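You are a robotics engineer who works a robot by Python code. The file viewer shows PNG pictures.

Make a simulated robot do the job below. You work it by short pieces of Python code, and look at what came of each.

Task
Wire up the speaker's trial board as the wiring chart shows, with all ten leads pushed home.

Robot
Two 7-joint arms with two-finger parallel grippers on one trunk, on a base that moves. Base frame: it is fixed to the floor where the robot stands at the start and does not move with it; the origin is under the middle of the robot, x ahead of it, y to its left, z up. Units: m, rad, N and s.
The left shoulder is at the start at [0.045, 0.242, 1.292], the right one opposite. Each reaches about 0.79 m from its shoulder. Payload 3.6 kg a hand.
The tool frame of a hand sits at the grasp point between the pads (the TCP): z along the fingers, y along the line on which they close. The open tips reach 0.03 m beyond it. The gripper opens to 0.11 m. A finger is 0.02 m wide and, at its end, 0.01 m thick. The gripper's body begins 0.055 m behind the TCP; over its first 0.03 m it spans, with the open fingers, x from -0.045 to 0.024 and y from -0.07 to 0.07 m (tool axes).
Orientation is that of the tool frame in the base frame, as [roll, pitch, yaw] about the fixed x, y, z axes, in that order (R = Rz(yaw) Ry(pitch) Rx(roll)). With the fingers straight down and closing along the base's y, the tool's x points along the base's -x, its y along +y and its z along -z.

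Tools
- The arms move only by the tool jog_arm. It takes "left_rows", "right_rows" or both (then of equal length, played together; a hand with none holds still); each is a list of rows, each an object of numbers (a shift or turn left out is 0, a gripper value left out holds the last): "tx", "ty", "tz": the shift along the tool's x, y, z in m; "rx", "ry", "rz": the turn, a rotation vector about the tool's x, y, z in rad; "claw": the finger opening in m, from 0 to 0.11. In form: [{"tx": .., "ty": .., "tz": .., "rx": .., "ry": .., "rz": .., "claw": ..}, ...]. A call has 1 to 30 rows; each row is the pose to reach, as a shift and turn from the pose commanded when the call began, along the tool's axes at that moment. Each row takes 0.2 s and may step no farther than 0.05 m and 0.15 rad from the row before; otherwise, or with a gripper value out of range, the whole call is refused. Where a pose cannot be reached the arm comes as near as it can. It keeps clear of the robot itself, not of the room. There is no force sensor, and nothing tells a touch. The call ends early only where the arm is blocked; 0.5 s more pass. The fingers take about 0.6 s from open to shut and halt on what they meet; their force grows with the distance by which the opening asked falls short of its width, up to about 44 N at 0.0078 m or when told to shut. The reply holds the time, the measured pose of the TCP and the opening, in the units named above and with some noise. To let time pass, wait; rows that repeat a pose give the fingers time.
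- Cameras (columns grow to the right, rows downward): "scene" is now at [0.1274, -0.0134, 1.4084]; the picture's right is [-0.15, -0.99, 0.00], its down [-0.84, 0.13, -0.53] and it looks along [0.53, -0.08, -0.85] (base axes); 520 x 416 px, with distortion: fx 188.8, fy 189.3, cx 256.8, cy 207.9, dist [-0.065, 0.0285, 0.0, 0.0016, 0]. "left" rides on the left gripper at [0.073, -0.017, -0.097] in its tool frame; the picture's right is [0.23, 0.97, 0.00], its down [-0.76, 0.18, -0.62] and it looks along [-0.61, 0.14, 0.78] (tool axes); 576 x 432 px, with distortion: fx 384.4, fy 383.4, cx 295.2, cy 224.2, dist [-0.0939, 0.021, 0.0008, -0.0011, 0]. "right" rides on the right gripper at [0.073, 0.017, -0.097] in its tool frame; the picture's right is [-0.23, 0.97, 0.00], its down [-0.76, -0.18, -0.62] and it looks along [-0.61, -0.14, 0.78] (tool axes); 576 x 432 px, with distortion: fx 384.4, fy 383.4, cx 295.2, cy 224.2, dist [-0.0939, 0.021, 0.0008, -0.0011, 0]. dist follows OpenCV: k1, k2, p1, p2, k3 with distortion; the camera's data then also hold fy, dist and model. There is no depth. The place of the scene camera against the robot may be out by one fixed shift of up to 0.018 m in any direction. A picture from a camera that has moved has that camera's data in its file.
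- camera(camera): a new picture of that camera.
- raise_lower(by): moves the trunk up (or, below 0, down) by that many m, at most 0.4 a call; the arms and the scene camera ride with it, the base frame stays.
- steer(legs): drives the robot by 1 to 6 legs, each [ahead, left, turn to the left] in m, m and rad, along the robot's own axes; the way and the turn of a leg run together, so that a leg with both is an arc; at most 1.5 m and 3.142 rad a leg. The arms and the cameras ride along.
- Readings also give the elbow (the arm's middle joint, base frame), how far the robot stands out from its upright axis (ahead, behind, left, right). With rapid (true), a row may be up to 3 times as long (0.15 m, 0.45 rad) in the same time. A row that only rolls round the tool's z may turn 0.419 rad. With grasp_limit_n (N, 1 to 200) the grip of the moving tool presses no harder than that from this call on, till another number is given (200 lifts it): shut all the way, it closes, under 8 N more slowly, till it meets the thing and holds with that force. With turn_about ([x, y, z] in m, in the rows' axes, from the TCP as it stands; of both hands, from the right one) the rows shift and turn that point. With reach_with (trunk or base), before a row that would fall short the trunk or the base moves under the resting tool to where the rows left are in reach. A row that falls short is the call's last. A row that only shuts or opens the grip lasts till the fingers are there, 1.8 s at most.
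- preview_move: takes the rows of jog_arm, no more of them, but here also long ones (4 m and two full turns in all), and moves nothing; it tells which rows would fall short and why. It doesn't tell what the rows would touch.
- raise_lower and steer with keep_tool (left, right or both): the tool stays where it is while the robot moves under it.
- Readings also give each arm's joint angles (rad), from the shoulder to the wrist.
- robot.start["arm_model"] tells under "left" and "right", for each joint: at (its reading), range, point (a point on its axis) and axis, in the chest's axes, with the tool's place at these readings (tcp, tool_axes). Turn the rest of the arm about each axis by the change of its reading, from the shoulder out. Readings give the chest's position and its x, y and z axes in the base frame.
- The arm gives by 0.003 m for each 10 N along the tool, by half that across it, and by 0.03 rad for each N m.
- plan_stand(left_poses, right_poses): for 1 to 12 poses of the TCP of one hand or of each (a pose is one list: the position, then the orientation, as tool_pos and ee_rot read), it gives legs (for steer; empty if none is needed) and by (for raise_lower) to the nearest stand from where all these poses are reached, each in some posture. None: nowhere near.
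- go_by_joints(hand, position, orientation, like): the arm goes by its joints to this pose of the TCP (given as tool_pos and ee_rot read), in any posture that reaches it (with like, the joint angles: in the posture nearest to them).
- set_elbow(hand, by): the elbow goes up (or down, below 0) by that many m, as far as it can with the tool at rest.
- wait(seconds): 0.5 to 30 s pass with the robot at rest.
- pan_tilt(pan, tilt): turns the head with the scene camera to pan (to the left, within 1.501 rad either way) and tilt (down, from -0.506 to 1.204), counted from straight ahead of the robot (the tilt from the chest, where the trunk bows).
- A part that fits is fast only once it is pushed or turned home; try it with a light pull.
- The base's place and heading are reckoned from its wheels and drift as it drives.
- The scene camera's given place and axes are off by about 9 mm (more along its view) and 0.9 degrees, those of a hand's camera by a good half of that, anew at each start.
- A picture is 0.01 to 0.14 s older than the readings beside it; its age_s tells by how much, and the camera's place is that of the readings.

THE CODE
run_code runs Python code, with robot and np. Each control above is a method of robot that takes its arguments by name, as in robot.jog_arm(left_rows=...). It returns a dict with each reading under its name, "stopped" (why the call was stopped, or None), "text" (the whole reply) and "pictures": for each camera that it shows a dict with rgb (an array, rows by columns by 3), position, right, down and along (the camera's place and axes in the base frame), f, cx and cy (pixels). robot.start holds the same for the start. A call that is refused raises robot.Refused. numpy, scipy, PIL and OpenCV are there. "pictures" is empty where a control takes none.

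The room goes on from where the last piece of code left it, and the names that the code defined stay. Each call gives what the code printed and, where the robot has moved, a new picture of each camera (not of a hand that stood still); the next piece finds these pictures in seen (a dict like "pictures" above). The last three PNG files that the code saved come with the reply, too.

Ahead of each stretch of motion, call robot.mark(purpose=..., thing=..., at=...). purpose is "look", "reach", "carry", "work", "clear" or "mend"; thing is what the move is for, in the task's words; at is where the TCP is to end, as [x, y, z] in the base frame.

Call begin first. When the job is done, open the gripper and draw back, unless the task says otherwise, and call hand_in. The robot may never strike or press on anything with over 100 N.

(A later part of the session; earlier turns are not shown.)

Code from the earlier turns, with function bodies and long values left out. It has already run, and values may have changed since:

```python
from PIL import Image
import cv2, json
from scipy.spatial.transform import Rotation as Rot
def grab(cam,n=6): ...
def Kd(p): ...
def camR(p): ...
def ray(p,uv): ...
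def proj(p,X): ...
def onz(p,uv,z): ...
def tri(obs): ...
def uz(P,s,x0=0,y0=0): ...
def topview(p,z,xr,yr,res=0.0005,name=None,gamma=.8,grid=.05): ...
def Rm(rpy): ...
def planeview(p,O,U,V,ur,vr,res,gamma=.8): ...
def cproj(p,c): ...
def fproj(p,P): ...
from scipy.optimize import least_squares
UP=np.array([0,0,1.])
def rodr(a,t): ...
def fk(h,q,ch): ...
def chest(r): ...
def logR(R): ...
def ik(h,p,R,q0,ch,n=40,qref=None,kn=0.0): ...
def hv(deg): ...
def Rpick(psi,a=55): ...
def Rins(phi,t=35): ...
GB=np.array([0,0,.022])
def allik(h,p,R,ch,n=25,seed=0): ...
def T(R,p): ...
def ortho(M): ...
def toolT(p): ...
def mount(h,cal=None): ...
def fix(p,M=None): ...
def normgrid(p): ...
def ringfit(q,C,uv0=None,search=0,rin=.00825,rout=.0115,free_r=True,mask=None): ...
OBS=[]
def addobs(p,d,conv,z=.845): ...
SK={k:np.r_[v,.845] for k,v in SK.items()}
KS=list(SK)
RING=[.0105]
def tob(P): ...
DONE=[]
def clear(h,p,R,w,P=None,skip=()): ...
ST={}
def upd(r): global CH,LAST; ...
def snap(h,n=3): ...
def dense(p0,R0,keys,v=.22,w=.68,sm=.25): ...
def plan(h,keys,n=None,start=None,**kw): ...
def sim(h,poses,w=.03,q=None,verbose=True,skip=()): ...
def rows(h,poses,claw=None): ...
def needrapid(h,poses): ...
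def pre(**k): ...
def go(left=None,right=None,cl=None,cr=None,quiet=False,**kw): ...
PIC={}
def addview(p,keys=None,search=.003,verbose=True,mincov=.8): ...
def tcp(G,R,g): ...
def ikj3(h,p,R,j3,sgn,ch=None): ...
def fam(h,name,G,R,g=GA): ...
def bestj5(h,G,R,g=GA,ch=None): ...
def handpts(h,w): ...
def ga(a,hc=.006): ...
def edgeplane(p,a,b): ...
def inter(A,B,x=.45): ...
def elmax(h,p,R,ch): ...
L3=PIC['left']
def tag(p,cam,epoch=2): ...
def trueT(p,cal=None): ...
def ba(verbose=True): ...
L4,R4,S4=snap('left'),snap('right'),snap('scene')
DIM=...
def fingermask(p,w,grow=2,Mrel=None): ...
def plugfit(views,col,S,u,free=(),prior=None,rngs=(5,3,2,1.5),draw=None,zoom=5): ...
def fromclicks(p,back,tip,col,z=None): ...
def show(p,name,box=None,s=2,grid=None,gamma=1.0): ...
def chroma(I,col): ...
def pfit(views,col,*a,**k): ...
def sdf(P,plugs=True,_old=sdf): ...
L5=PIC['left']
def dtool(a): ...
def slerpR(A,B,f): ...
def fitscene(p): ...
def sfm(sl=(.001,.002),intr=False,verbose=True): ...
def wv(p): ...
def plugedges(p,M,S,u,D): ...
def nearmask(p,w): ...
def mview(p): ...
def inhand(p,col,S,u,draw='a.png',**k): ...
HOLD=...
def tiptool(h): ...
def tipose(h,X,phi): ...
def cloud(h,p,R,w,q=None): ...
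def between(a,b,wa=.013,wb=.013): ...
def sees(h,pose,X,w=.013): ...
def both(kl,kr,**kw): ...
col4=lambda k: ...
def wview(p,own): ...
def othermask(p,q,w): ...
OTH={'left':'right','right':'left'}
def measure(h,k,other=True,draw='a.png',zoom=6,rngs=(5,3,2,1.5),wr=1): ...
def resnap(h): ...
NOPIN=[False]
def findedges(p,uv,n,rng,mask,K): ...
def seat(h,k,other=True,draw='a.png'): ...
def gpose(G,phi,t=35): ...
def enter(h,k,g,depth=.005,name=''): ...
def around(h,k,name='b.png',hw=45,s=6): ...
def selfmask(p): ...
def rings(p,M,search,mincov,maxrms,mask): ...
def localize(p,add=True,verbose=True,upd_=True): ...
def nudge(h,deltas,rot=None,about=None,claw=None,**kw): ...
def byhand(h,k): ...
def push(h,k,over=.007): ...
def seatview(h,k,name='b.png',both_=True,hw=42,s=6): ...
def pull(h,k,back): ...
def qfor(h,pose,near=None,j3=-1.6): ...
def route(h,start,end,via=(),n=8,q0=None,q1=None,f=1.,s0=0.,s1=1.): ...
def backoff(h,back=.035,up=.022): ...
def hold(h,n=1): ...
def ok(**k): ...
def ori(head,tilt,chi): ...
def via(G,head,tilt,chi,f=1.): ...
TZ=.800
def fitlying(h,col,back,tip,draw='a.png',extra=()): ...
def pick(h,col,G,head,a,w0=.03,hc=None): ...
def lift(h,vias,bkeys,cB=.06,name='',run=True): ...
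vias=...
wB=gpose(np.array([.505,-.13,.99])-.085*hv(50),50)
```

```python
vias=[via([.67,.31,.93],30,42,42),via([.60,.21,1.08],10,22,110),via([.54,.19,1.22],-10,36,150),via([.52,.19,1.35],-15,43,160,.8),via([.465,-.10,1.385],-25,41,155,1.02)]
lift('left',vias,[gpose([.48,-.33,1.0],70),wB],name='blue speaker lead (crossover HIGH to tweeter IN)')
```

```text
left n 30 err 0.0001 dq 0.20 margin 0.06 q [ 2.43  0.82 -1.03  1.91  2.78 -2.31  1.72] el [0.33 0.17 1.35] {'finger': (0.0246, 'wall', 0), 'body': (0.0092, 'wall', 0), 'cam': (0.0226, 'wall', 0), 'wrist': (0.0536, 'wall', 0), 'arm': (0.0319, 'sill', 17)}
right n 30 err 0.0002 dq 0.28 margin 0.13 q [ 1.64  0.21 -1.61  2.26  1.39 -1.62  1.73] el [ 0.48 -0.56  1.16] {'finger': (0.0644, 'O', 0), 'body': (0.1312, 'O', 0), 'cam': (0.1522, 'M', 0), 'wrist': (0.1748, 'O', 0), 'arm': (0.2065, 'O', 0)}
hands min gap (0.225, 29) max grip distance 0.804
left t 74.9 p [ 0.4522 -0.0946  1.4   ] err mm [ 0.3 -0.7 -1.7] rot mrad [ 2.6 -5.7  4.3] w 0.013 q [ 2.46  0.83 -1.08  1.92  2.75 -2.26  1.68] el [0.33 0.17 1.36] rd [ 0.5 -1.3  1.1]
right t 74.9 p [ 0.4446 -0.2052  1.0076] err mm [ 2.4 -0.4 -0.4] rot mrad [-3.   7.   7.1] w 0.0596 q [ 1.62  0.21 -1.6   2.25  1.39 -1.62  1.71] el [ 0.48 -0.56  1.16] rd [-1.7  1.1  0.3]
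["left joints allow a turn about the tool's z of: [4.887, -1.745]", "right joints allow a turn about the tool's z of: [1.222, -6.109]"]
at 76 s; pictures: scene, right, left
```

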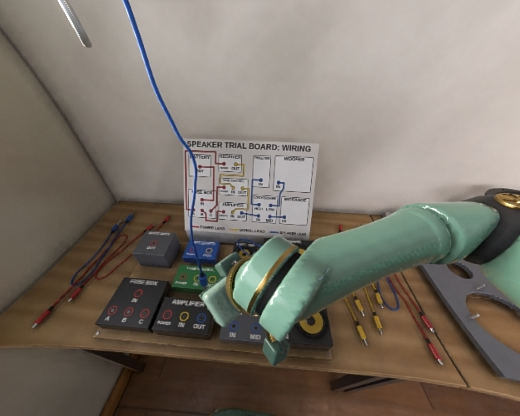

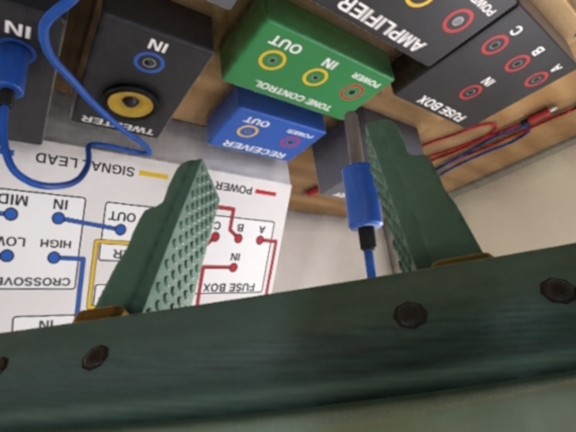

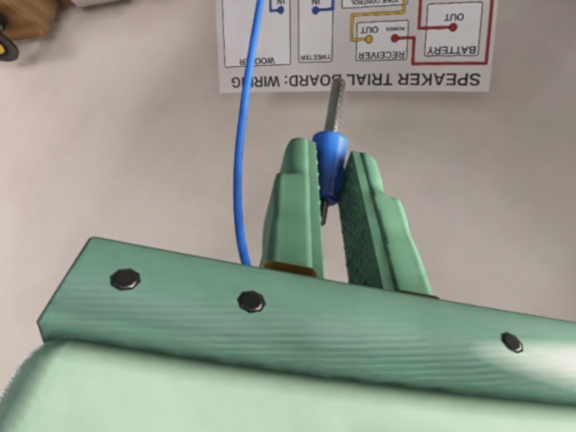

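```python
def settle(h,t=6):
    upd(robot.wait(seconds=t));A=snap(h,1);upd(robot.wait(seconds=.5));PIC[h]=snap(h,1);localize(PIC[h]);resnap(OTH[h])
    a=show(A,None,(130,0,480,320),2,None,.8);b=show(PIC[h],None,(130,0,480,320),2,20,.8);Image.fromarray(np.hstack([a,b])).save('b.png')
def resnap(h):
    PIC[h]=snap(h,2);p=PIC[h]
    if ST[h]['p'][2]<1.15: localize(p,add=False,verbose=False)
    else: p['M']=trueT(p);p['Tt']=toolT(p)
settle('right')
```

```text
right loc ['FA', 'FB', 'FC', 'FIN', 'AP', 'TP', 'TI', 'TO', 'RP', 'RO', 'TW'] [-0.5  0.6  0.3 -0.4 -0.7 -0.8] px [0.01 0.01 0.06 0.04 0.01 0.04 0.05 0.03 0.05 0.05 0.03]
at 85 s; pictures: scene, b.png
```

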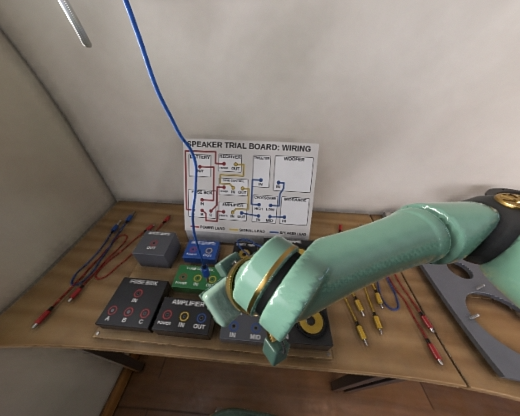

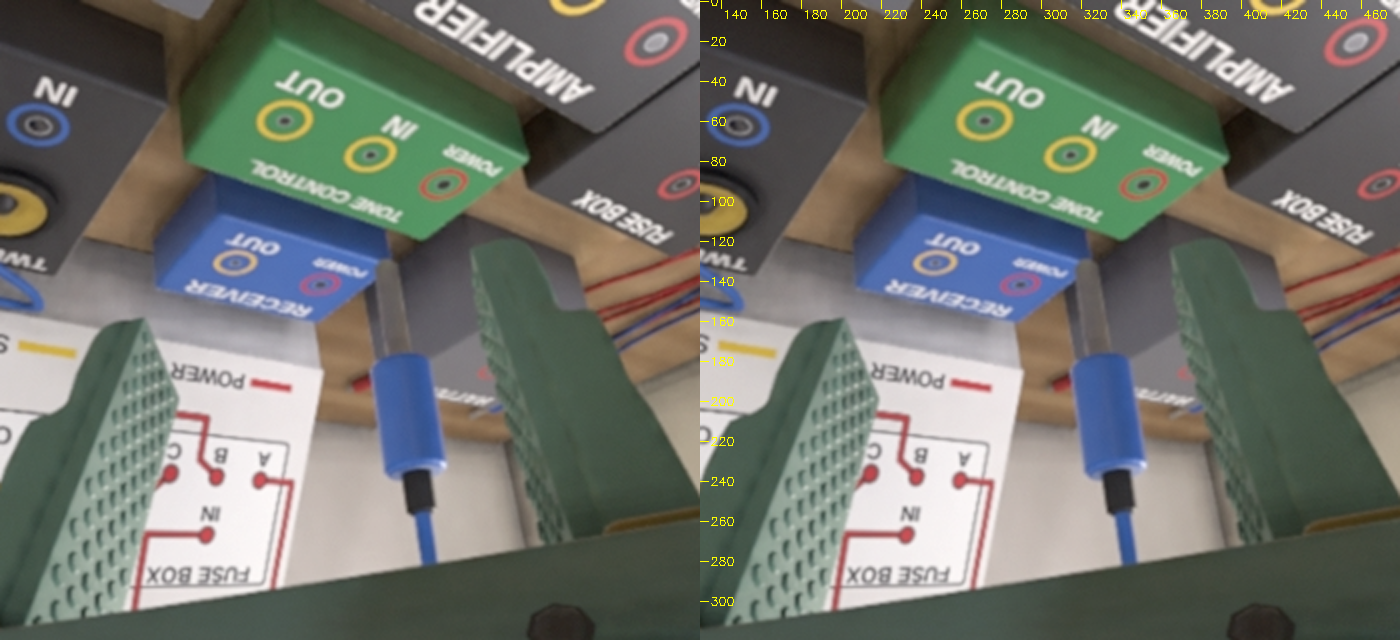

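```python
def fithang(h,col,back,tip,draw='b.png'):
    p=PIC[h];q=fix(p,p['M']);D=DIM[col];L=D['Lb']+D['Lp'];o,vb=ray(q,back);_,vt=ray(q,tip)
    hb,ht=vb/np.linalg.norm(vb[:2]),vt/np.linalg.norm(vt[:2]);r=L/(hb[2]-ht[2]);a,b=o+hb*r,o+ht*r;u=(b-a)/np.linalg.norm(b-a);S=b-u*D['Lp']
    g=pfit([wv(p)],col,S,u,prior=lambda S,u:u[:2]/.06,draw=draw);print('hang S',g['S'],'u',g['u'],g['res'],g['sd']);return g
def catch(h,col,g,phi,t=35,w=.03,name=''):
    u=g['u']*[.6,.6,1];u/=np.linalg.norm(u);Rb=rodr(*(lambda c:(c/np.linalg.norm(c),np.arcsin(np.linalg.norm(c))))(np.cross(-UP,u)+1e-9))@Rins(phi,t)
    Gh=g['S']-.0185*g['u'];gp=tcp(Gh,Rb,GB);dv=gp-ST[h]['p'];y=Rb[:,1];keys=[(gp,Rb)]
    if abs(dv@y)>.008 and np.linalg.norm(dv)>.035: keys=[(gp-hv(phi)*.02,Rb),(gp,Rb,.7)]
    a=plan(h,keys,v=.1,sm=.15);sim(h,a,w=.04)
    if not ok(**{h:a}): return
    robot.mark(purpose='reach',thing=name or 'hanging plug',at=gp.tolist())
    cw=list(ST[h]['w']+(w-ST[h]['w'])*np.linspace(0,1,len(a))**2)
    go(**{h:a+[a[-1]]*2,'cl' if h=='left' else 'cr':cw+[w,0]});localize(PIC[h],verbose=False)
    Tt=PIC[h]['Tt'];Se=Tt[:3,:3].T@(g['S']-Tt[:3,3]);print('expected',Se,Tt[:3,:3].T@g['u'])
    gi=inhand(PIC[h],col,Se*[1,0,1],dtool(90-t));HOLD[h]=dict(col=col,S=gi['S']*[1,0,1],u=gi['u']*[1,0,1]/np.linalg.norm(gi['u']*[1,0,1]));return gi
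g=fithang('right','b',(337.5,234),(323,129))
if g['res'][0][1]<.45 and g['res'][0][0]>45: catch('right','b',g,50,name='hanging plug of the blue speaker lead')
```

```text
hang S [ 0.4741 -0.148   0.9753] u [-0.0274  0.008  -0.9996] [(67, 0.5)] [0.34 0.38 0.21]
at 85 s; pictures: b.png
```

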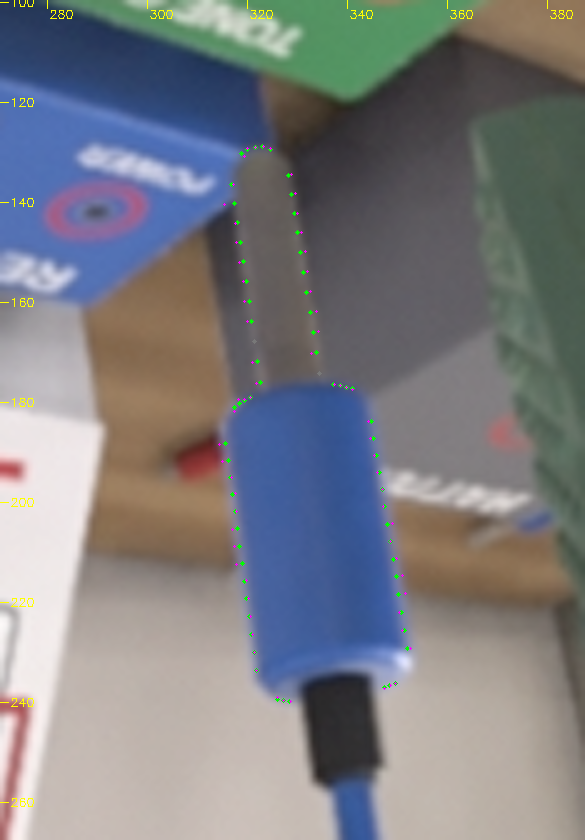

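```python
catch('right','b',g,50,name='hanging plug of the blue speaker lead');
resnap('left');gA=inhand(PIC['left'],'b',HOLD['left']['S'],HOLD['left']['u'],draw='b.png')
```

```text
right n 6 err 0.0001 dq 0.06 margin 0.27 q [ 1.62  0.09 -1.57  2.05  1.41 -1.58  1.62] el [ 0.48 -0.52  1.16] {'finger': (0.0996, 'plugCL', 0), 'body': (0.153, 'plugWO', 5), 'cam': (0.1669, 'plugCL', 5), 'wrist': (0.1962, 'plugCL', 4), 'arm': (0.2211, 'plugCL', 5)}
right t 87.1 p [ 0.4663 -0.1572  1.0123] err mm [-0.4  0.7  0.4] rot mrad [-0.2 -2.  -0.5] w 0.0133 q [ 1.62  0.08 -1.58  2.05  1.41 -1.58  1.63] el [ 0.48 -0.52  1.16] rd [-1.   0.3 -0.1]
["right joints allow a turn about the tool's z of: [1.396, -4.712]"]
expected [ 0.0113 -0.0004  0.0368] [0.5778 0.0142 0.816 ]
{'S': array([0.0126, 0.0002, 0.036 ]), 'u': array([0.5451, 0.0001, 0.8384]), 'D': {}, 'sd': array([0.3 , 0.12, 0.59]), 'res': [(52, 0.44)], 'tip': array([0.0289, 0.0002, 0.0612]), 'ang': 33.0}
{'S': array([0.0063, 0.0006, 0.0424]), 'u': array([ 0.634 , -0.0001,  0.7733]), 'D': {}, 'sd': array([0.22, 0.12, 0.5 ]), 'res': [(50, 0.18)], 'tip': array([0.0253, 0.0006, 0.0656]), 'ang': 39.3}
at 87 s; pictures: scene, right, a.png, b.png
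```

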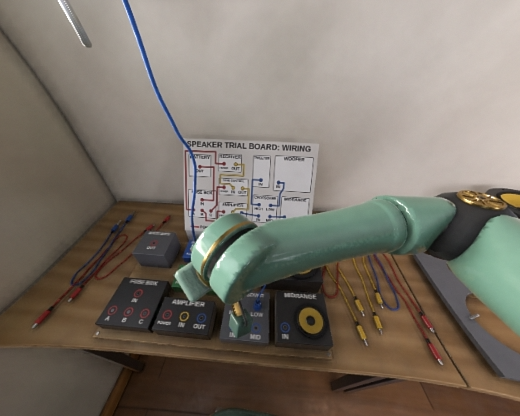

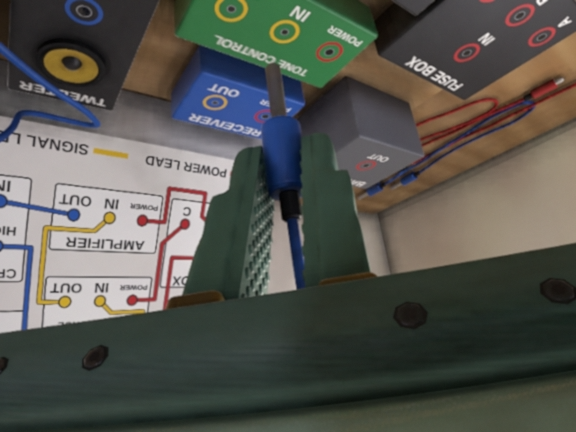

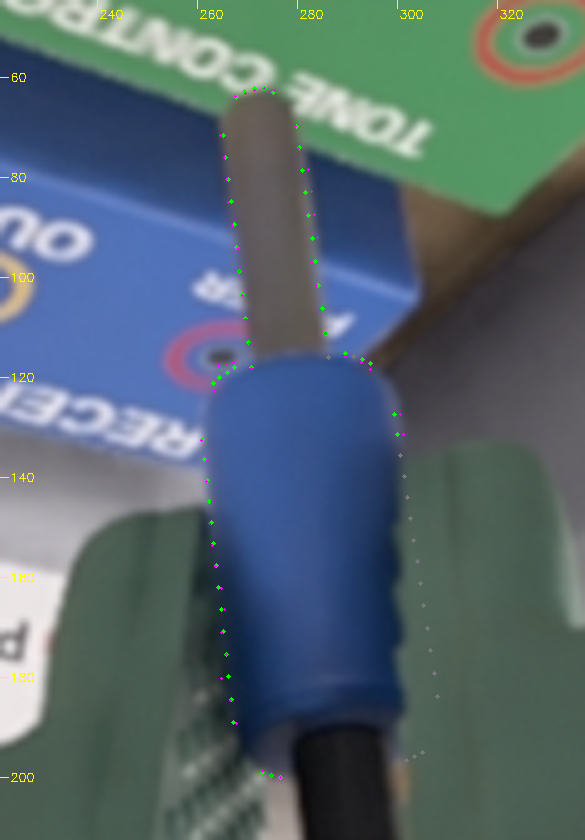

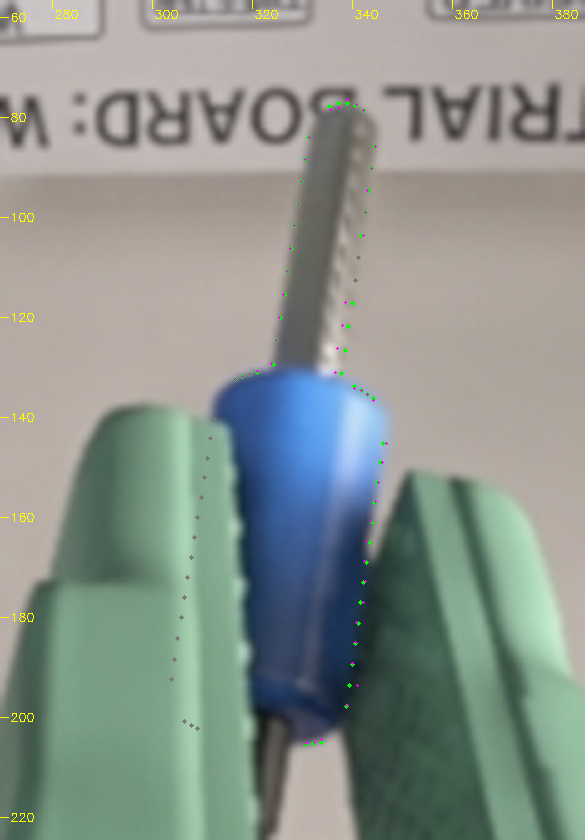

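```python
HOLD['left'].update(S=np.array([.0068,0,.0416]),u=dtool(90-37.5))
def descend(kl,kr,name,run=True,mingap=.018,**kw):
    a,b=both(kl,kr,**kw);sim('left',a,w=.013);sim('right',b,w=.013);between(a,b)
    if ok(left=a,right=b) and run:
        robot.mark(purpose='carry',thing=name,at=a[-1][0].tolist());go(left=a,right=b)
        for h in('left','right'): localize(PIC[h])
eA=tipose('left',SK['TW']+[0,0,.009],-62);eB=tipose('right',SK['CH']+[0,0,.035],25)
print(sees('right',eB,col4('TW')),sees('left',eA,col4('CH')))
mA=tipose('left',SK['TW']+[.01,.05,.2],-55)
kl=[mA,tipose('left',SK['TW']+[0,.008,.06],-62)+(.8,),eA+(.4,)];kr=[tipose('right',SK['CH']+[-.005,0,.08],25)+(.5,),eB+(.3,)]
descend(kl,kr,'',run=False)
```

```text
[([244, 138], 'ok'), ([245, 153], 'hid'), ([250, 206], 'hid'), ([254, 252], 'hid')] [([110, -97], 'out'), ([99, -71], 'out'), ([56, 24], 'ok'), ([18, 116], 'ok')]
left n 19 err 0.0000 dq 0.18 margin 0.11 q [ 0.79  0.68 -0.84  2.05  1.45 -1.47  0.35] el [0.34 0.14 1.  ] {'finger': (0.0497, 'W', 18), 'body': (0.1039, 'A', 18), 'cam': (0.0917, 'A', 18), 'wrist': (0.1357, 'A', 18), 'arm': (0.0946, 'F', 18)}
right n 19 err 0.0002 dq 0.08 margin 0.36 q [ 1.6   0.07 -1.79  2.12  1.35 -1.8   2.27] el [ 0.48 -0.52  1.15] {'finger': (0.0432, 'plugCL', 18), 'body': (0.1007, 'plugCL', 18), 'cam': (0.1277, 'M', 18), 'wrist': (0.1418, 'plugCL', 18), 'arm': (0.174, 'plugCL', 18)}
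hands min gap (0.019, 17) max grip distance 0.391
at 87 s; pictures: scene
```

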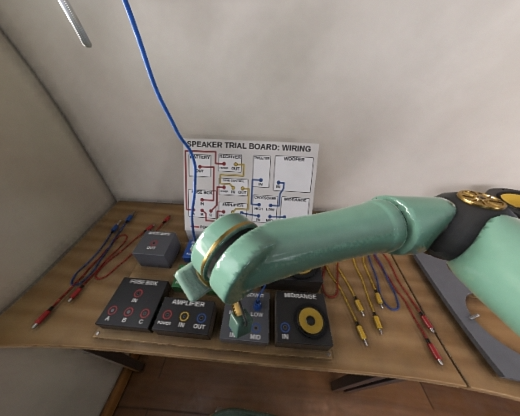

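```python
def handpts(h,w):
    g=lambda a,b,n:np.linspace(a,b,n);out={}
    out['finger']=np.array([(x,s*(w/2+t),z) for s in(-1,1) for x in(-.01,.01) for z in g(-.055,.03,12) for t in (0,.01 if z>.012 else .018)])
    out['body']=np.array([(x,y,z) for x in g(-.025,.025,4) for y in g(-.064,.064,11) for z in(-.055,-.07,-.085,-.11)]+[(x,y,z) for x in(-.035,-.046) for y in(-.022,0,.022) for z in(-.055,-.075,-.1)])
    M=mount(h);out['cam']=np.array([M[:3,3]+M[:3,:3]@[x,y,z] for x in(-.02,0,.02) for y in(-.02,0,.02) for z in(-.025,.003)])
    return out
eB=tipose('right',SK['CH']+[-.008,0,.04],48);print(sees('right',eB,col4('TW')))
kr=[tipose('right',SK['CH']+[-.012,0,.085],48)+(.5,),eB+(.3,)]
descend(kl,kr,'blue speaker lead to tweeter IN and crossover HIGH')
g=measure('left','TW')
```

```text
[([177, 130], 'ok'), ([177, 146], 'ok'), ([178, 200], 'ok'), ([179, 248], 'ok')]
left n 19 err 0.0000 dq 0.18 margin 0.11 q [ 0.79  0.68 -0.84  2.05  1.45 -1.47  0.35] el [0.34 0.14 1.  ] {'finger': (0.0497, 'W', 18), 'body': (0.1029, 'A', 18), 'cam': (0.0917, 'A', 18), 'wrist': (0.1357, 'A', 18), 'arm': (0.0946, 'F', 18)}
right n 19 err 0.0002 dq 0.03 margin 0.30 q [ 1.51  0.23 -1.69  2.19  1.24 -1.58  1.68] el [ 0.47 -0.56  1.12] {'finger': (0.0492, 'plugCL', 18), 'body': (0.1019, 'plugCL', 18), 'cam': (0.119, 'M', 18), 'wrist': (0.1419, 'plugCL', 18), 'arm': (0.1737, 'plugCL', 18)}
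hands min gap (0.033, 18) max grip distance 0.391
left t 91.3 p [ 0.5599 -0.1861  0.9247] err mm [-3.1 -1.7  0.1] rot mrad [ 2.1  1.3 -1.9] w 0.013 q [ 0.79  0.67 -0.83  2.07  1.45 -1.5   0.38] el [0.34 0.14 1.  ] rd [-0.4 -2.   1.4]
right t 91.3 p [ 0.4558 -0.2127  0.9498] err mm [-0.4 -0.4 -1.8] rot mrad [ 2.3 -0.1  0.2] w 0.0133 q [ 1.51  0.23 -1.7   2.2   1.24 -1.58  1.69] el [ 0.47 -0.57  1.13] rd [-1.9  0.9  1.1]
["left joints allow a turn about the tool's z of: [3.316, -2.618]", "right joints allow a turn about the tool's z of: [1.396, -5.76]"]
left loc ['TW'] [ 0.8 -0.9  1.7 -0.1 -0.1  0. ] px [0.01]
right loc ['FB', 'FC', 'FIN', 'BO', 'AP', 'AI', 'AO', 'TP', 'TI', 'TO', 'CH', 'TW'] [-0.6  0.3  1.3 -0.1 -1.6  0.1] px [0.38 0.06 0.04 0.21 0.04 0.02 0.07 0.04 0.04 0.14 0.1  0.06]
left TW tip off mm [-2.45 -1.77 11.14] tilt deg [0.2 1. ] in hand [ 6.8 -0.  41.1] 38.2 0.6 res [(45, 0.42), (35, 0.46)] sd [0.08 0.06 0.08]
at 91 s; pictures: scene, right, left, a.png
```

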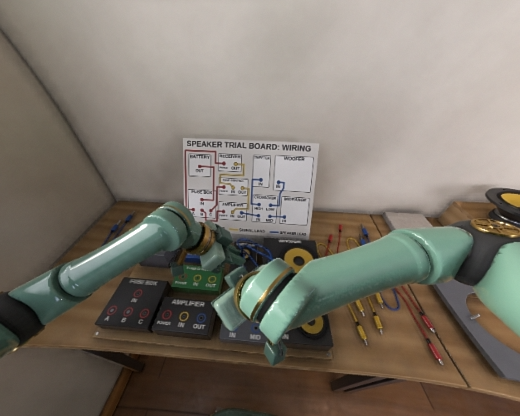

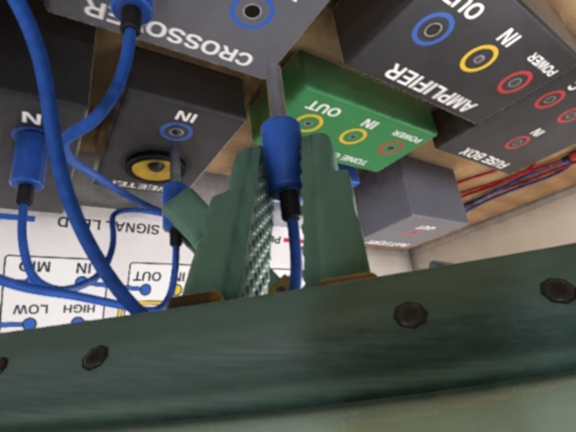

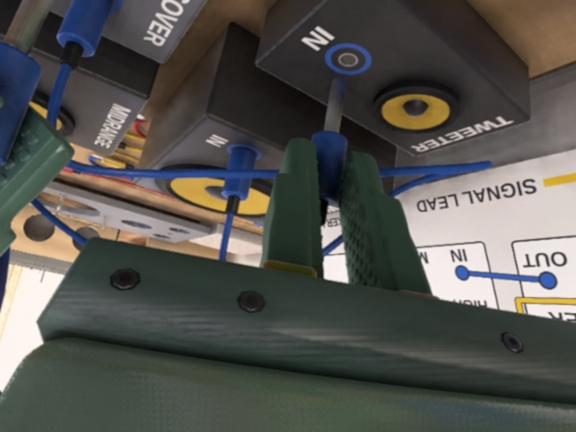

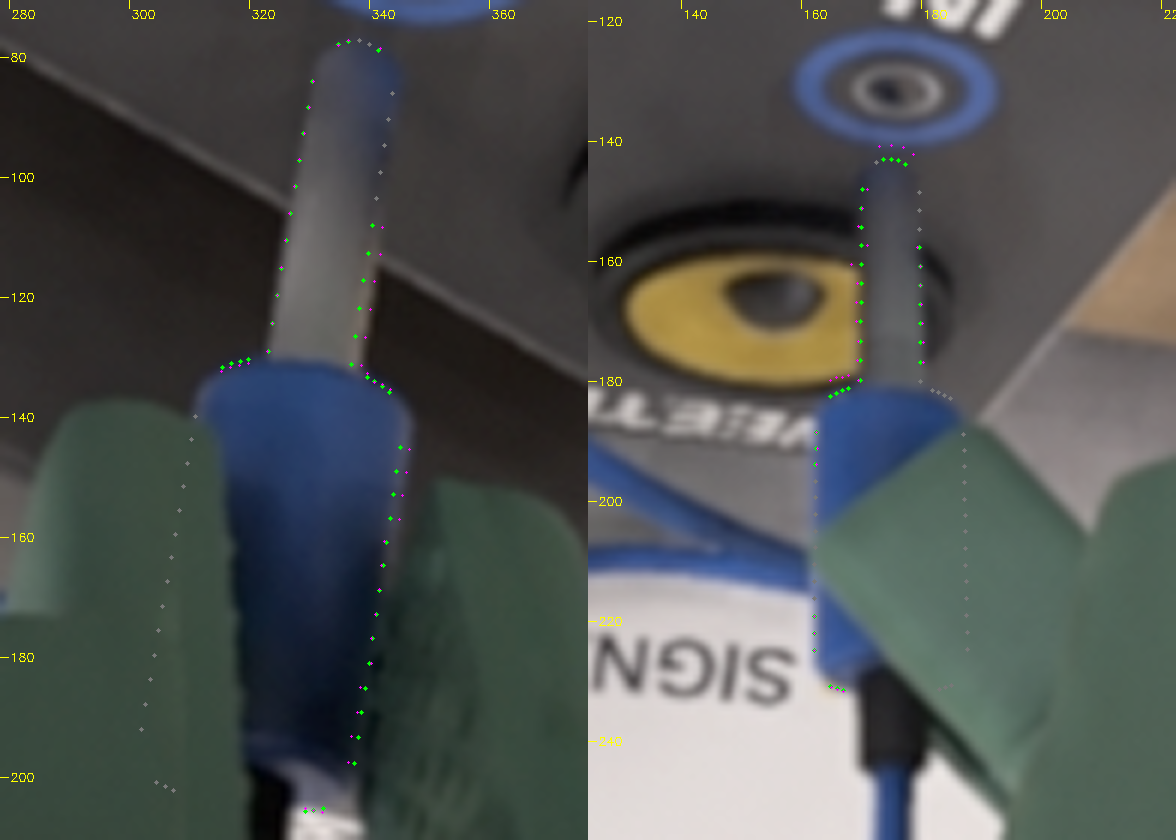

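```python
def sethold(h,g): u=g['ut']*[1,0,1];HOLD[h].update(S=g['St'],u=u/np.linalg.norm(u))
sethold('left',g)
enter('left','TW',g,name='blue plug into tweeter IN');resnap('right');around('left','TW')
```

```text
["left joints allow a turn about the tool's z of: [3.316, -2.618]"]
left loc ['TW'] [ 0.6 -0.4  1.2 -0.1 -0.1  0. ] px [0.02]
left t 92.9 moved [  2.35   3.81 -16.58] asked [  2.66   2.91 -16.41] rot [-22.7   7.6  -1.6] w 0.013 rings 1
tip by hand [-0.93  0.37 -5.11]
at 93 s; pictures: scene, left, b.png
```

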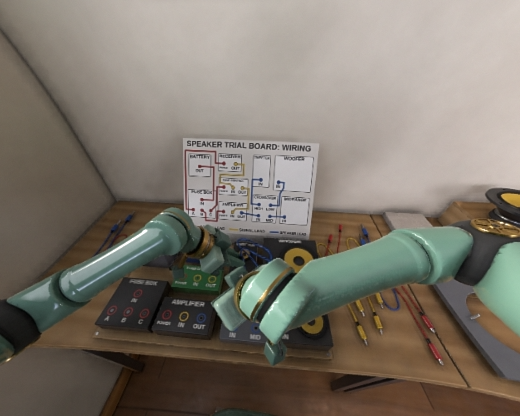

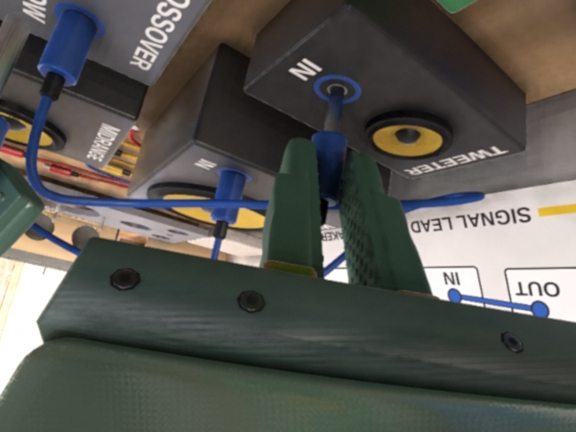

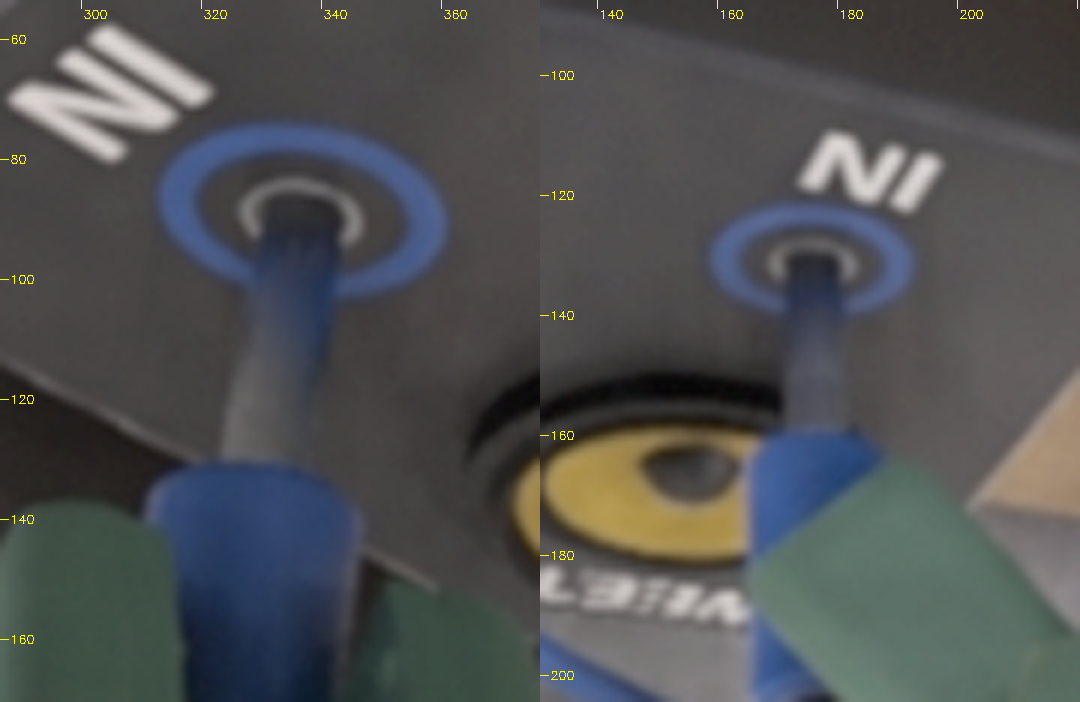

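```python
def byhand(h,k):
    p=PIC[h];Tt=p['Tt'];d=Tt[:3,:3]@HOLD[h]['S']+Tt[:3,3]-SK[k]
    if p['nr']<3:
        v=SK[k]-p['M'][:3,3];d=d-v*(d[:2]@v[:2])/(v[:2]@v[:2])
    return d
def home(h,k,over=.007):
    z0=byhand(h,k)[2];push(h,k,over);z=byhand(h,k)[2]
    if z<.00045: pull(h,k,over+z+.0013)
    else: print('NOT HOME')
    resnap(OTH[h]);seatview(h,k)
home('left','TW')
```

```text
["left joints allow a turn about the tool's z of: [3.316, -2.793]"]
left loc [] [0. 0. 0. 0. 0. 0.] px []
left t 94.4 moved [ -0.97   0.99 -26.13] asked [  0.     0.   -31.31] rot [-10.2  -8.1  -2. ] w 0.013 rings 0
shoulder by hand [-0.11 -0.09 -1.83]
["left joints allow a turn about the tool's z of: [3.316, -2.793]"]
left loc [] [0. 0. 0. 0. 0. 0.] px []
left t 95.0 moved [-0.05 -0.05  0.77] asked [0.   0.   6.47] rot [6.3 4.7 0.9] w 0.013 rings 0
shoulder by hand [-0.14 -0.11 -1.37]
at 95 s; pictures: scene, left, b.png
```

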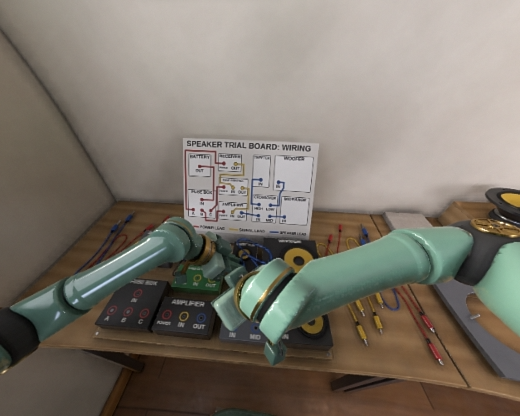

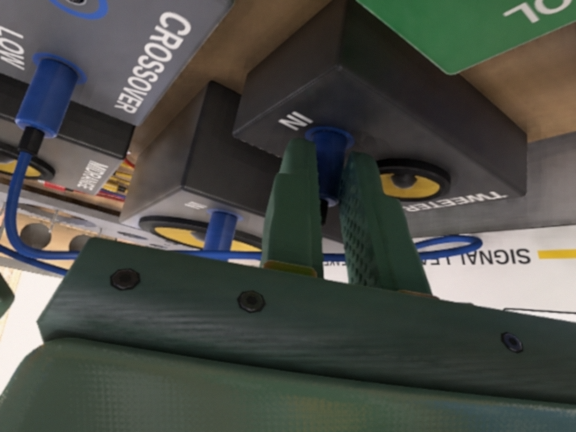

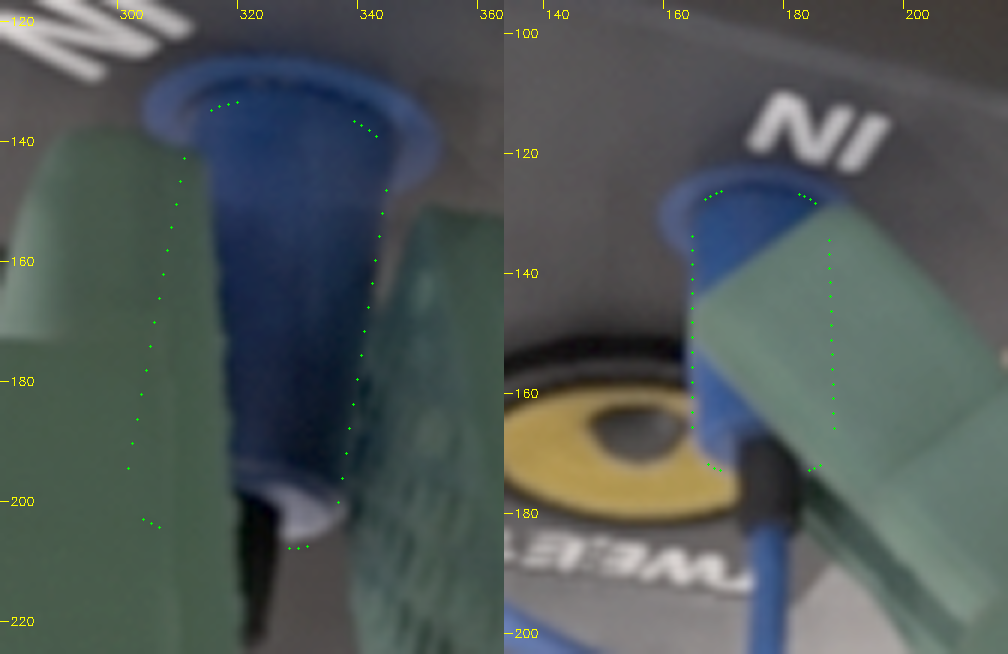

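```python
def selfmask(p,_o=selfmask):
    m=_o(p).astype(np.uint8);M=p.get('M0',None);M=trueT(p) if M is None else M
    for k in DONE:
        c=(SK[k]-M[:3,3])@M[:3,:3]
        if c[2]<.06 or np.hypot(c[0],c[1])/c[2]>1.1: continue
        an=np.linspace(0,6.28,14);X=np.vstack([SK[k]+np.c_[.0078*np.cos(an),.0078*np.sin(an),0*an+z] for z in(0,.028)])
        cv2.fillConvexPoly(m,cv2.convexHull(cproj(p,(X-M[:3,3])@M[:3,:3]).round().astype(np.int32)),1)
    return m>0
def rings(p,M,search,mincov,maxrms,mask,done=False):
    q=fix(p,M);H,W=p['rgb'].shape[:2];out=[]
    for k in KS:
        if k in DONE and not done: continue
        c=(SK[k]-q['position'])@M[:3,:3]
        if c[2]<.05 or np.hypot(c[0],c[1])/c[2]>1.05 or c[2]>.5 or (q['position'][2]-SK[k][2])/np.linalg.norm(c)<.2: continue
        uv=cproj(p,c)
        if not(0<uv[0]<W and 0<uv[1]<H): continue
        an=np.linspace(0,6.28,24);e=cproj(p,(SK[k]+.0092*np.c_[np.cos(an),np.sin(an),0*an]-M[:3,3])@M[:3,:3]).round().astype(int)
        vis=np.mean([0<=x<W and 0<=y<H and not mask[y,x] for x,y in e])
        if vis<.35: continue
        try:
            with np.errstate(all='ignore'): f=ringfit(q,SK[k],search=search,rin=RING[0]*.717,rout=RING[0],mask=~mask,free_r=vis>.7)
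        except Exception: continue
        if f and f['cov']>=min(mincov,vis*.75) and f['amp']>25 and abs(f['s']-1)<.08 and f['rms']<maxrms:
            out.append(dict(p=p,k=k,uv=f['uv'],w=2.5 if f['cov']>.8 and f['rms']<.2 else 1. if vis>.7 else .5,d=np.linalg.norm(uv-f['uv'])))
    return out
def localize(p,add=True,verbose=True,upd_=True):
    M0=trueT(p);t=toolT(p)[:3,3];mask=selfmask(p)
    def Mx(d): Rr=Rot.from_rotvec(d[3:]).as_matrix();return T(Rr@M0[:3,:3],t+Rr@(M0[:3,3]-t)+d[:3])
    def solve(os_,d):
        if not os_: return np.zeros(6),np.zeros(0)
        X=np.array([SK[o['k']] for o in os_]);uv=np.array([o['uv'] for o in os_]);w=np.array([o['w'] for o in os_])[:,None]
        def F(d): M=Mx(d);return np.r_[((cproj(p,(X-M[:3,3])@M[:3,:3])-uv)*w).ravel()/.25,d[:3]/.0012,d[3:]/.0015]
        d=least_squares(F,d,x_scale=1e-3,loss='soft_l1',f_scale=2).x;d=least_squares(F,d,x_scale=1e-3,loss='cauchy',f_scale=3).x;M=Mx(d)
        return d,np.linalg.norm(cproj(p,(X-M[:3,3])@M[:3,:3])-uv,axis=1)
    d=np.zeros(6);o1=rings(p,M0,.0045,.55,.4,mask)
    if len(o1)<2: o1=rings(p,M0,.003,.55,.45,mask,True)
    d,e=solve(o1,d);p['M0']=Mx(d);mask=selfmask(p)
    os_=[o for o in rings(p,Mx(d),0,.55,.4,mask,True) if o['d']<(3 if len(o1)>1 else 6)];d,e=solve(os_,d);os_=[o for o,x in zip(os_,e) if x<.8/min(o['w'],1)]
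    good=[o for o in os_ if o['w']>2]
    if add and len(good)>=4 and not any(o['p'] is p for o in OBS): OBS.extend(good)
    d,e=solve(os_,d);p['nr']=len(os_)
    if verbose or len(os_)<2: print(p['cam'],'loc',[x['k'] for x in os_],(d*1e3).round(1),'px',e.round(2))
    p['M']=Mx(d);p['Tt']=p['M']@np.linalg.inv(mount(p['cam']))
    if upd_: ST[p['cam']]['p'],ST[p['cam']]['R']=p['Tt'][:3,3].copy(),p['Tt'][:3,:3].copy()
    return p['M']
localize(PIC['left']);print(byhand('left','TW')*1e3);localize(PIC['right'])
def letgo(h,k,keys,okeys=None,wend=.06,name='',run=True,first=None,wopen=.028,**kw):
    o=OTH[h];kw={**dict(v=.16,sm=.18),**kw};b=plan(h,keys,**kw);b=([first] if first else [])+hold(h)+b;n=len(b)
    cw=([0] if first else [])+[wopen]*4;cw+=list(np.linspace(wopen,wend,max(n-len(cw),1)));cw=cw[:n];K={h:b}
    if okeys:
        a=plan(o,okeys,v=.1,sm=.2)
        a=hold(o,n-len(a))+a if len(a)<=n-2 else hold(o,2)+a
        K[o]=a;sim(o,a,w=.013)
    sim(h,b,w=cw,skip=('plug'+k,));between(K.get('left',hold('left')),K.get('right',hold('right')),.03,.03)
    if ok(**{x:v+[v[-1]]*(max(map(len,K.values()))-len(v)) for x,v in K.items()}) and run:
        if k not in DONE: DONE.append(k)
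        HOLD[h]=None;robot.mark(purpose='carry' if okeys else 'clear',thing=name,at=K[o if okeys else h][-1][0].tolist())
        go(**K,**{'cl' if h=='left' else 'cr':cw})
        for x in K: localize(PIC[x])
        return True
lookA=gpose([.49,-.09,.95],-85);eB=tipose('right',SK['CH']+[0,0,.009],27)
print(sees('left',lookA,col4('CH'),.06))
if letgo('left','TW',[backoff('left'),lookA],[eB],name='blue plug to crossover HIGH; left hand lets go of tweeter IN',first=(ST['left']['p']+UP*.0012,ST['left']['R'])):
    g=measure('right','CH')
```

```text
left loc [] [0. 0. 0. 0. 0. 0.] px []
[-0.1372 -0.111  -1.3748]
right loc ['FB', 'FC', 'FIN', 'AP', 'AI', 'AO', 'TP', 'TI', 'TO', 'CH'] [-0.5  0.3  1.3 -0.3 -0.5  0. ] px [0.13 0.05 0.01 0.01 0.02 0.03 0.04 0.03 0.16 0.03]
[([264, 97], 'ok'), ([262, 111], 'ok'), ([252, 157], 'hid'), ([244, 196], 'hid')]
right n 11 err 0.0000 dq 0.15 margin 0.32 q [ 1.46  0.11 -1.77  2.1   1.24 -1.83  2.17] el [ 0.47 -0.53  1.11] {'finger': (0.0303, 'plugCL', 10), 'body': (0.0757, 'plugCL', 10), 'cam': (0.1031, 'M', 9), 'wrist': (0.1174, 'plugCL', 10), 'arm': (0.1497, 'plugCL', 10)}
left n 11 err 0.0002 dq 0.16 margin 0.31 q [ 0.75  1.1  -0.68  2.2   2.03 -1.51 -0.18] el [0.28 0.23 1.07] {'finger': (0.0094, 'W', 1), 'body': (0.0631, 'A', 1), 'cam': (0.0507, 'A', 1), 'wrist': (0.0954, 'A', 1), 'arm': (0.0819, 'F', 1)}
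hands min gap (0.02, 0) max grip distance 0.125
left t 97.8 p [ 0.49   -0.0775  0.9682] err mm [ 1.1 -0.1  0.1] rot mrad [ 5.9  3.8 -2.5] w 0.0604 q [ 0.76  1.09 -0.68  2.2   2.04 -1.54 -0.16] el [0.28 0.23 1.07] rd [-0.5 -2.1 -0.6]
right t 97.8 p [ 0.4638 -0.2102  0.9211] err mm [ 1.7 -0.6  0.5] rot mrad [ 3.2  3.8 -0. ] w 0.0133 q [ 1.46  0.11 -1.76  2.1   1.25 -1.83  2.17] el [ 0.47 -0.53  1.11] rd [-2.3 -0.2 -1.4]
["left joints allow a turn about the tool's z of: [3.491, -3.316]", "right joints allow a turn about the tool's z of: [1.571, -5.585]"]
left loc ['AO', 'TO', 'RO', 'CI', 'CM', 'CH', 'TW'] [ 1.2 -1.9  1.2  1.   0.3 -0.2] px [0.08 0.06 0.21 0.07 0.01 0.05 0.06]
right loc ['AO', 'TP', 'TI', 'TO', 'RP', 'RO', 'CH', 'CL'] [-0.5  0.4 -0.  -2.7  0.4  1.2] px [0.09 0.02 0.05 0.05 0.07 0.38 0.19 0.4 ]
right CH tip off mm [0.93 0.13 9.33] tilt deg [-0.6  0.1] in hand [12.3  0.1 36.4] 33.3 0.2 res [(50, 0.3), (10, 0.36)] sd [0.17 0.06 0.12]
at 98 s; pictures: scene, right, left, a.png
```

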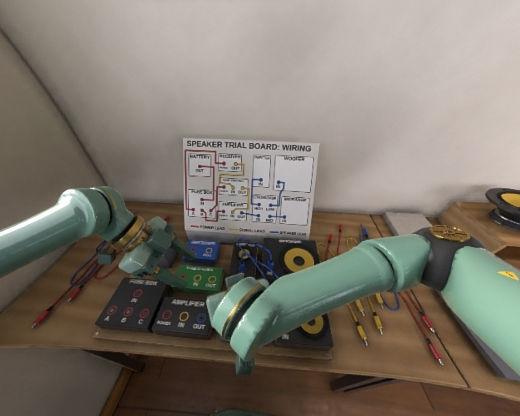

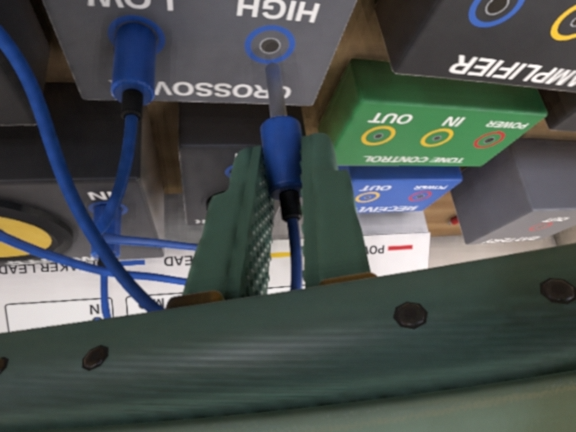

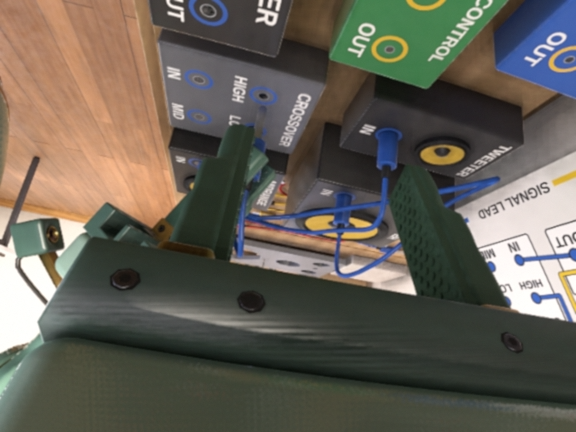

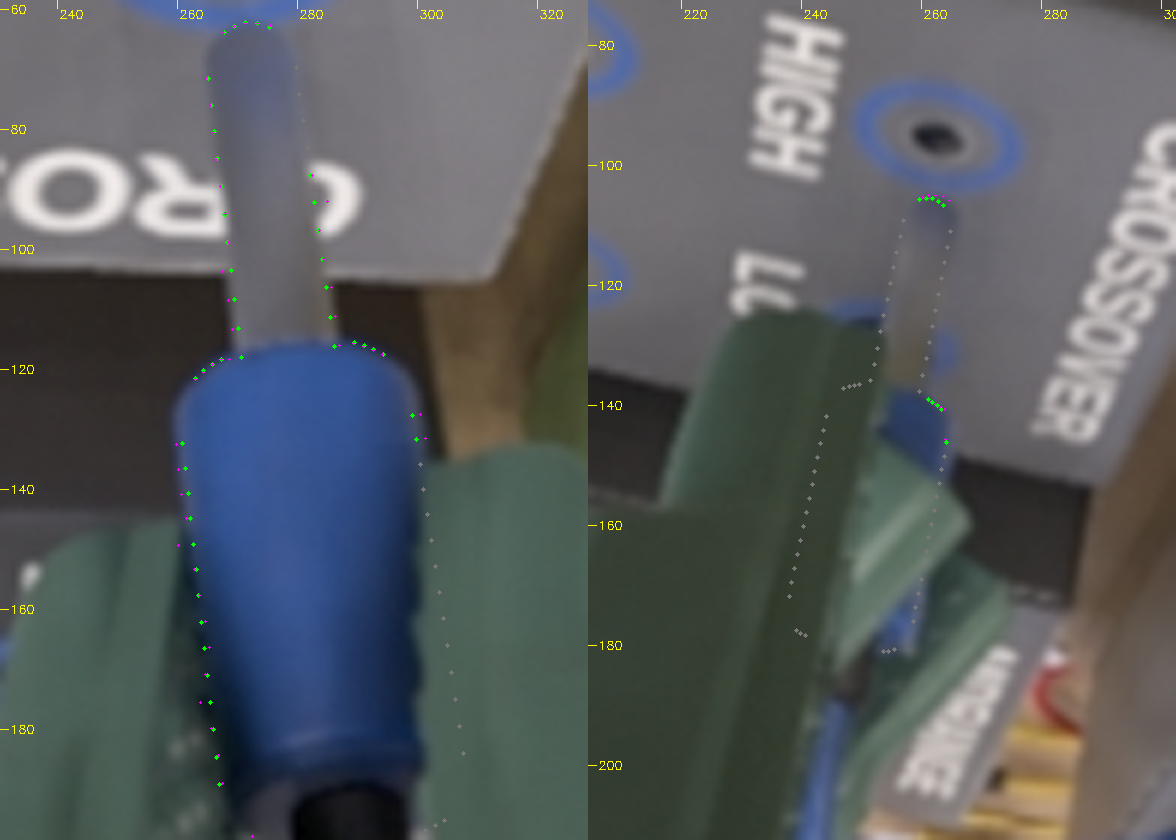

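```python
def plugin(h,k,g,name,depth=.005,over=.007):
    sethold(h,g);enter(h,k,g,depth,name);Lp=DIM[HOLD[h]['col']]['Lp'];z=byhand(h,k)[2]-Lp
    NOPIN[0]=True
    try: gi=pfit([mview(PIC[h])],HOLD[h]['col'],HOLD[h]['S'],HOLD[h]['u'],prior=lambda S,u:np.r_[(S-HOLD[h]['S'])/.001,(u-HOLD[h]['u'])/.02],rngs=(3,2,1.5))
    finally: NOPIN[0]=False
    slip=(gi['S']-HOLD[h]['S'])@HOLD[h]['u'];print('depth %.1f slip %.1f'%(z*1e3,slip*1e3))
    if z<-depth+.0013 and abs(slip)<.0012 and PIC[h]['nr']>=1: home(h,k,over)
    else: print('CHECK');resnap(OTH[h]);around(h,k)
plugin('right','CH',g,'blue plug into crossover HIGH')
```

```text
["right joints allow a turn about the tool's z of: [1.745, -5.585]"]
right t 99.0 moved [ -1.39  -0.03 -14.42] asked [ -0.93  -0.13 -14.33] rot [-1.2  0.3  0.8] w 0.0133 rings 8
tip by hand [-0.44 -0.08 -5.1 ]
depth -5.1 slip 0.3
["right joints allow a turn about the tool's z of: [1.745, -5.585]"]
right t 100.5 moved [ -0.4   -0.1  -24.91] asked [  0.    0.  -31.9] rot [-0.5 -6.6 -1.1] w 0.0133 rings 8
shoulder by hand [-0.31 -0.11  0.04]
["right joints allow a turn about the tool's z of: [1.745, -5.585]"]
right t 101.2 moved [0.34 0.06 0.05] asked [0.   0.   8.34] rot [-1.1  6.4  0.4] w 0.0133 rings 8
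shoulder by hand [-0.21 -0.09  0.03]
at 101 s; pictures: scene, right, b.png
```

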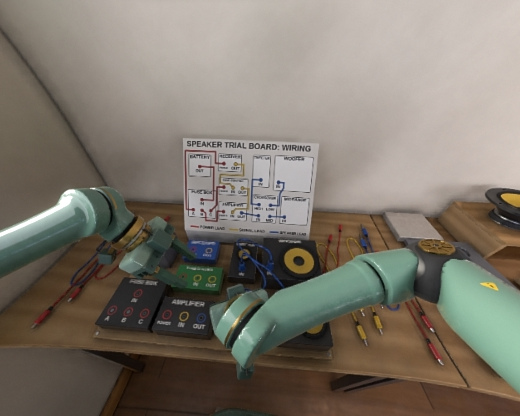

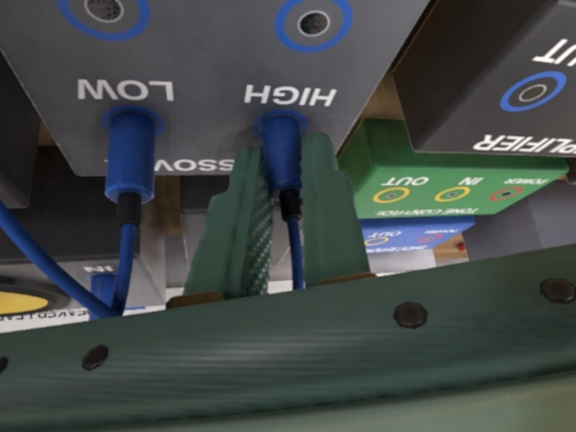

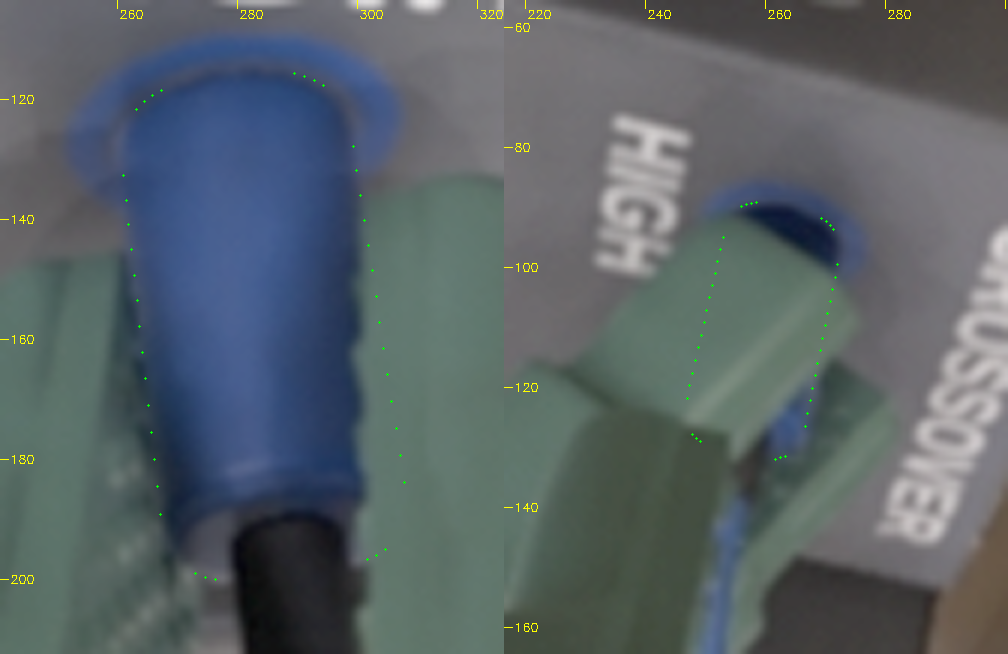

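```python
R4['M']=trueT(R4);R4['w']=.11
def fitold(p,col,back,tip,free=(),draw=None):
    q=fix(p,p['M']);z=TZ+DIM[col]['rb'];a=onz(q,back,z);b=onz(q,tip,z);u=(b-a)/np.linalg.norm(b-a);S=b-u*DIM[col]['Lp']
    g=pfit([wv(p)],col,S,u,free=free,prior=lambda S,u:[u[2]/.005,(S[2]-z)/.0003],draw=draw)
    g['head']=np.degrees(np.arctan2(g['u'][1],g['u'][0]))%360;print(col,'S',g['S'],'head %.1f'%g['head'],g['D'],g['res']);return g
fr=('rb','Lb','Lp','rp')
y2=fitold(R4,'y',(231,171),(211,118),fr,'a.png');y1=fitold(R4,'y',(289,121),(262,62),fr);fitold(R4,'y',(296,204),(270,158),fr);r3=fitold(R4,'r',(70,147),(38,99),fr,'b.png')
fitold(L3,'r',uz((1352,535),2.5),uz((1415,422),2.5),fr);fitold(L5,'r',(476,266),(502,211),fr)
```

```text
y S [ 0.4723 -0.5702  0.8062] head 182.4 {'rb': 6.02, 'Lb': 26.9, 'Lp': 13.71, 'rp': 1.64} [(47, 0.08)]
y S [ 0.444  -0.5235  0.8062] head 192.6 {'rb': 6.01, 'Lb': 26.9, 'Lp': 13.88, 'rp': 1.68} [(47, 0.05)]
y S [ 0.5114 -0.5358  0.8062] head 193.5 {'rb': 6.05, 'Lb': 26.68, 'Lp': 13.97, 'rp': 1.72} [(47, 0.06)]
r S [ 0.4258 -0.6808  0.806 ] head 185.0 {'rb': 5.57, 'Lb': 27.52, 'Lp': 9.47, 'rp': 2.32} [(47, 0.21)]
r S [0.3744 0.2942 0.806 ] head 182.3 {'rb': 5.11, 'Lb': 27.49, 'Lp': 8.9, 'rp': 2.05} [(47, 0.12)]
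r S [0.3749 0.2935 0.806 ] head 180.6 {'rb': 5.7, 'Lb': 26.81, 'Lp': 9.33, 'rp': 2.1} [(47, 0.21)]
at 101 s; pictures: a.png, b.png
```

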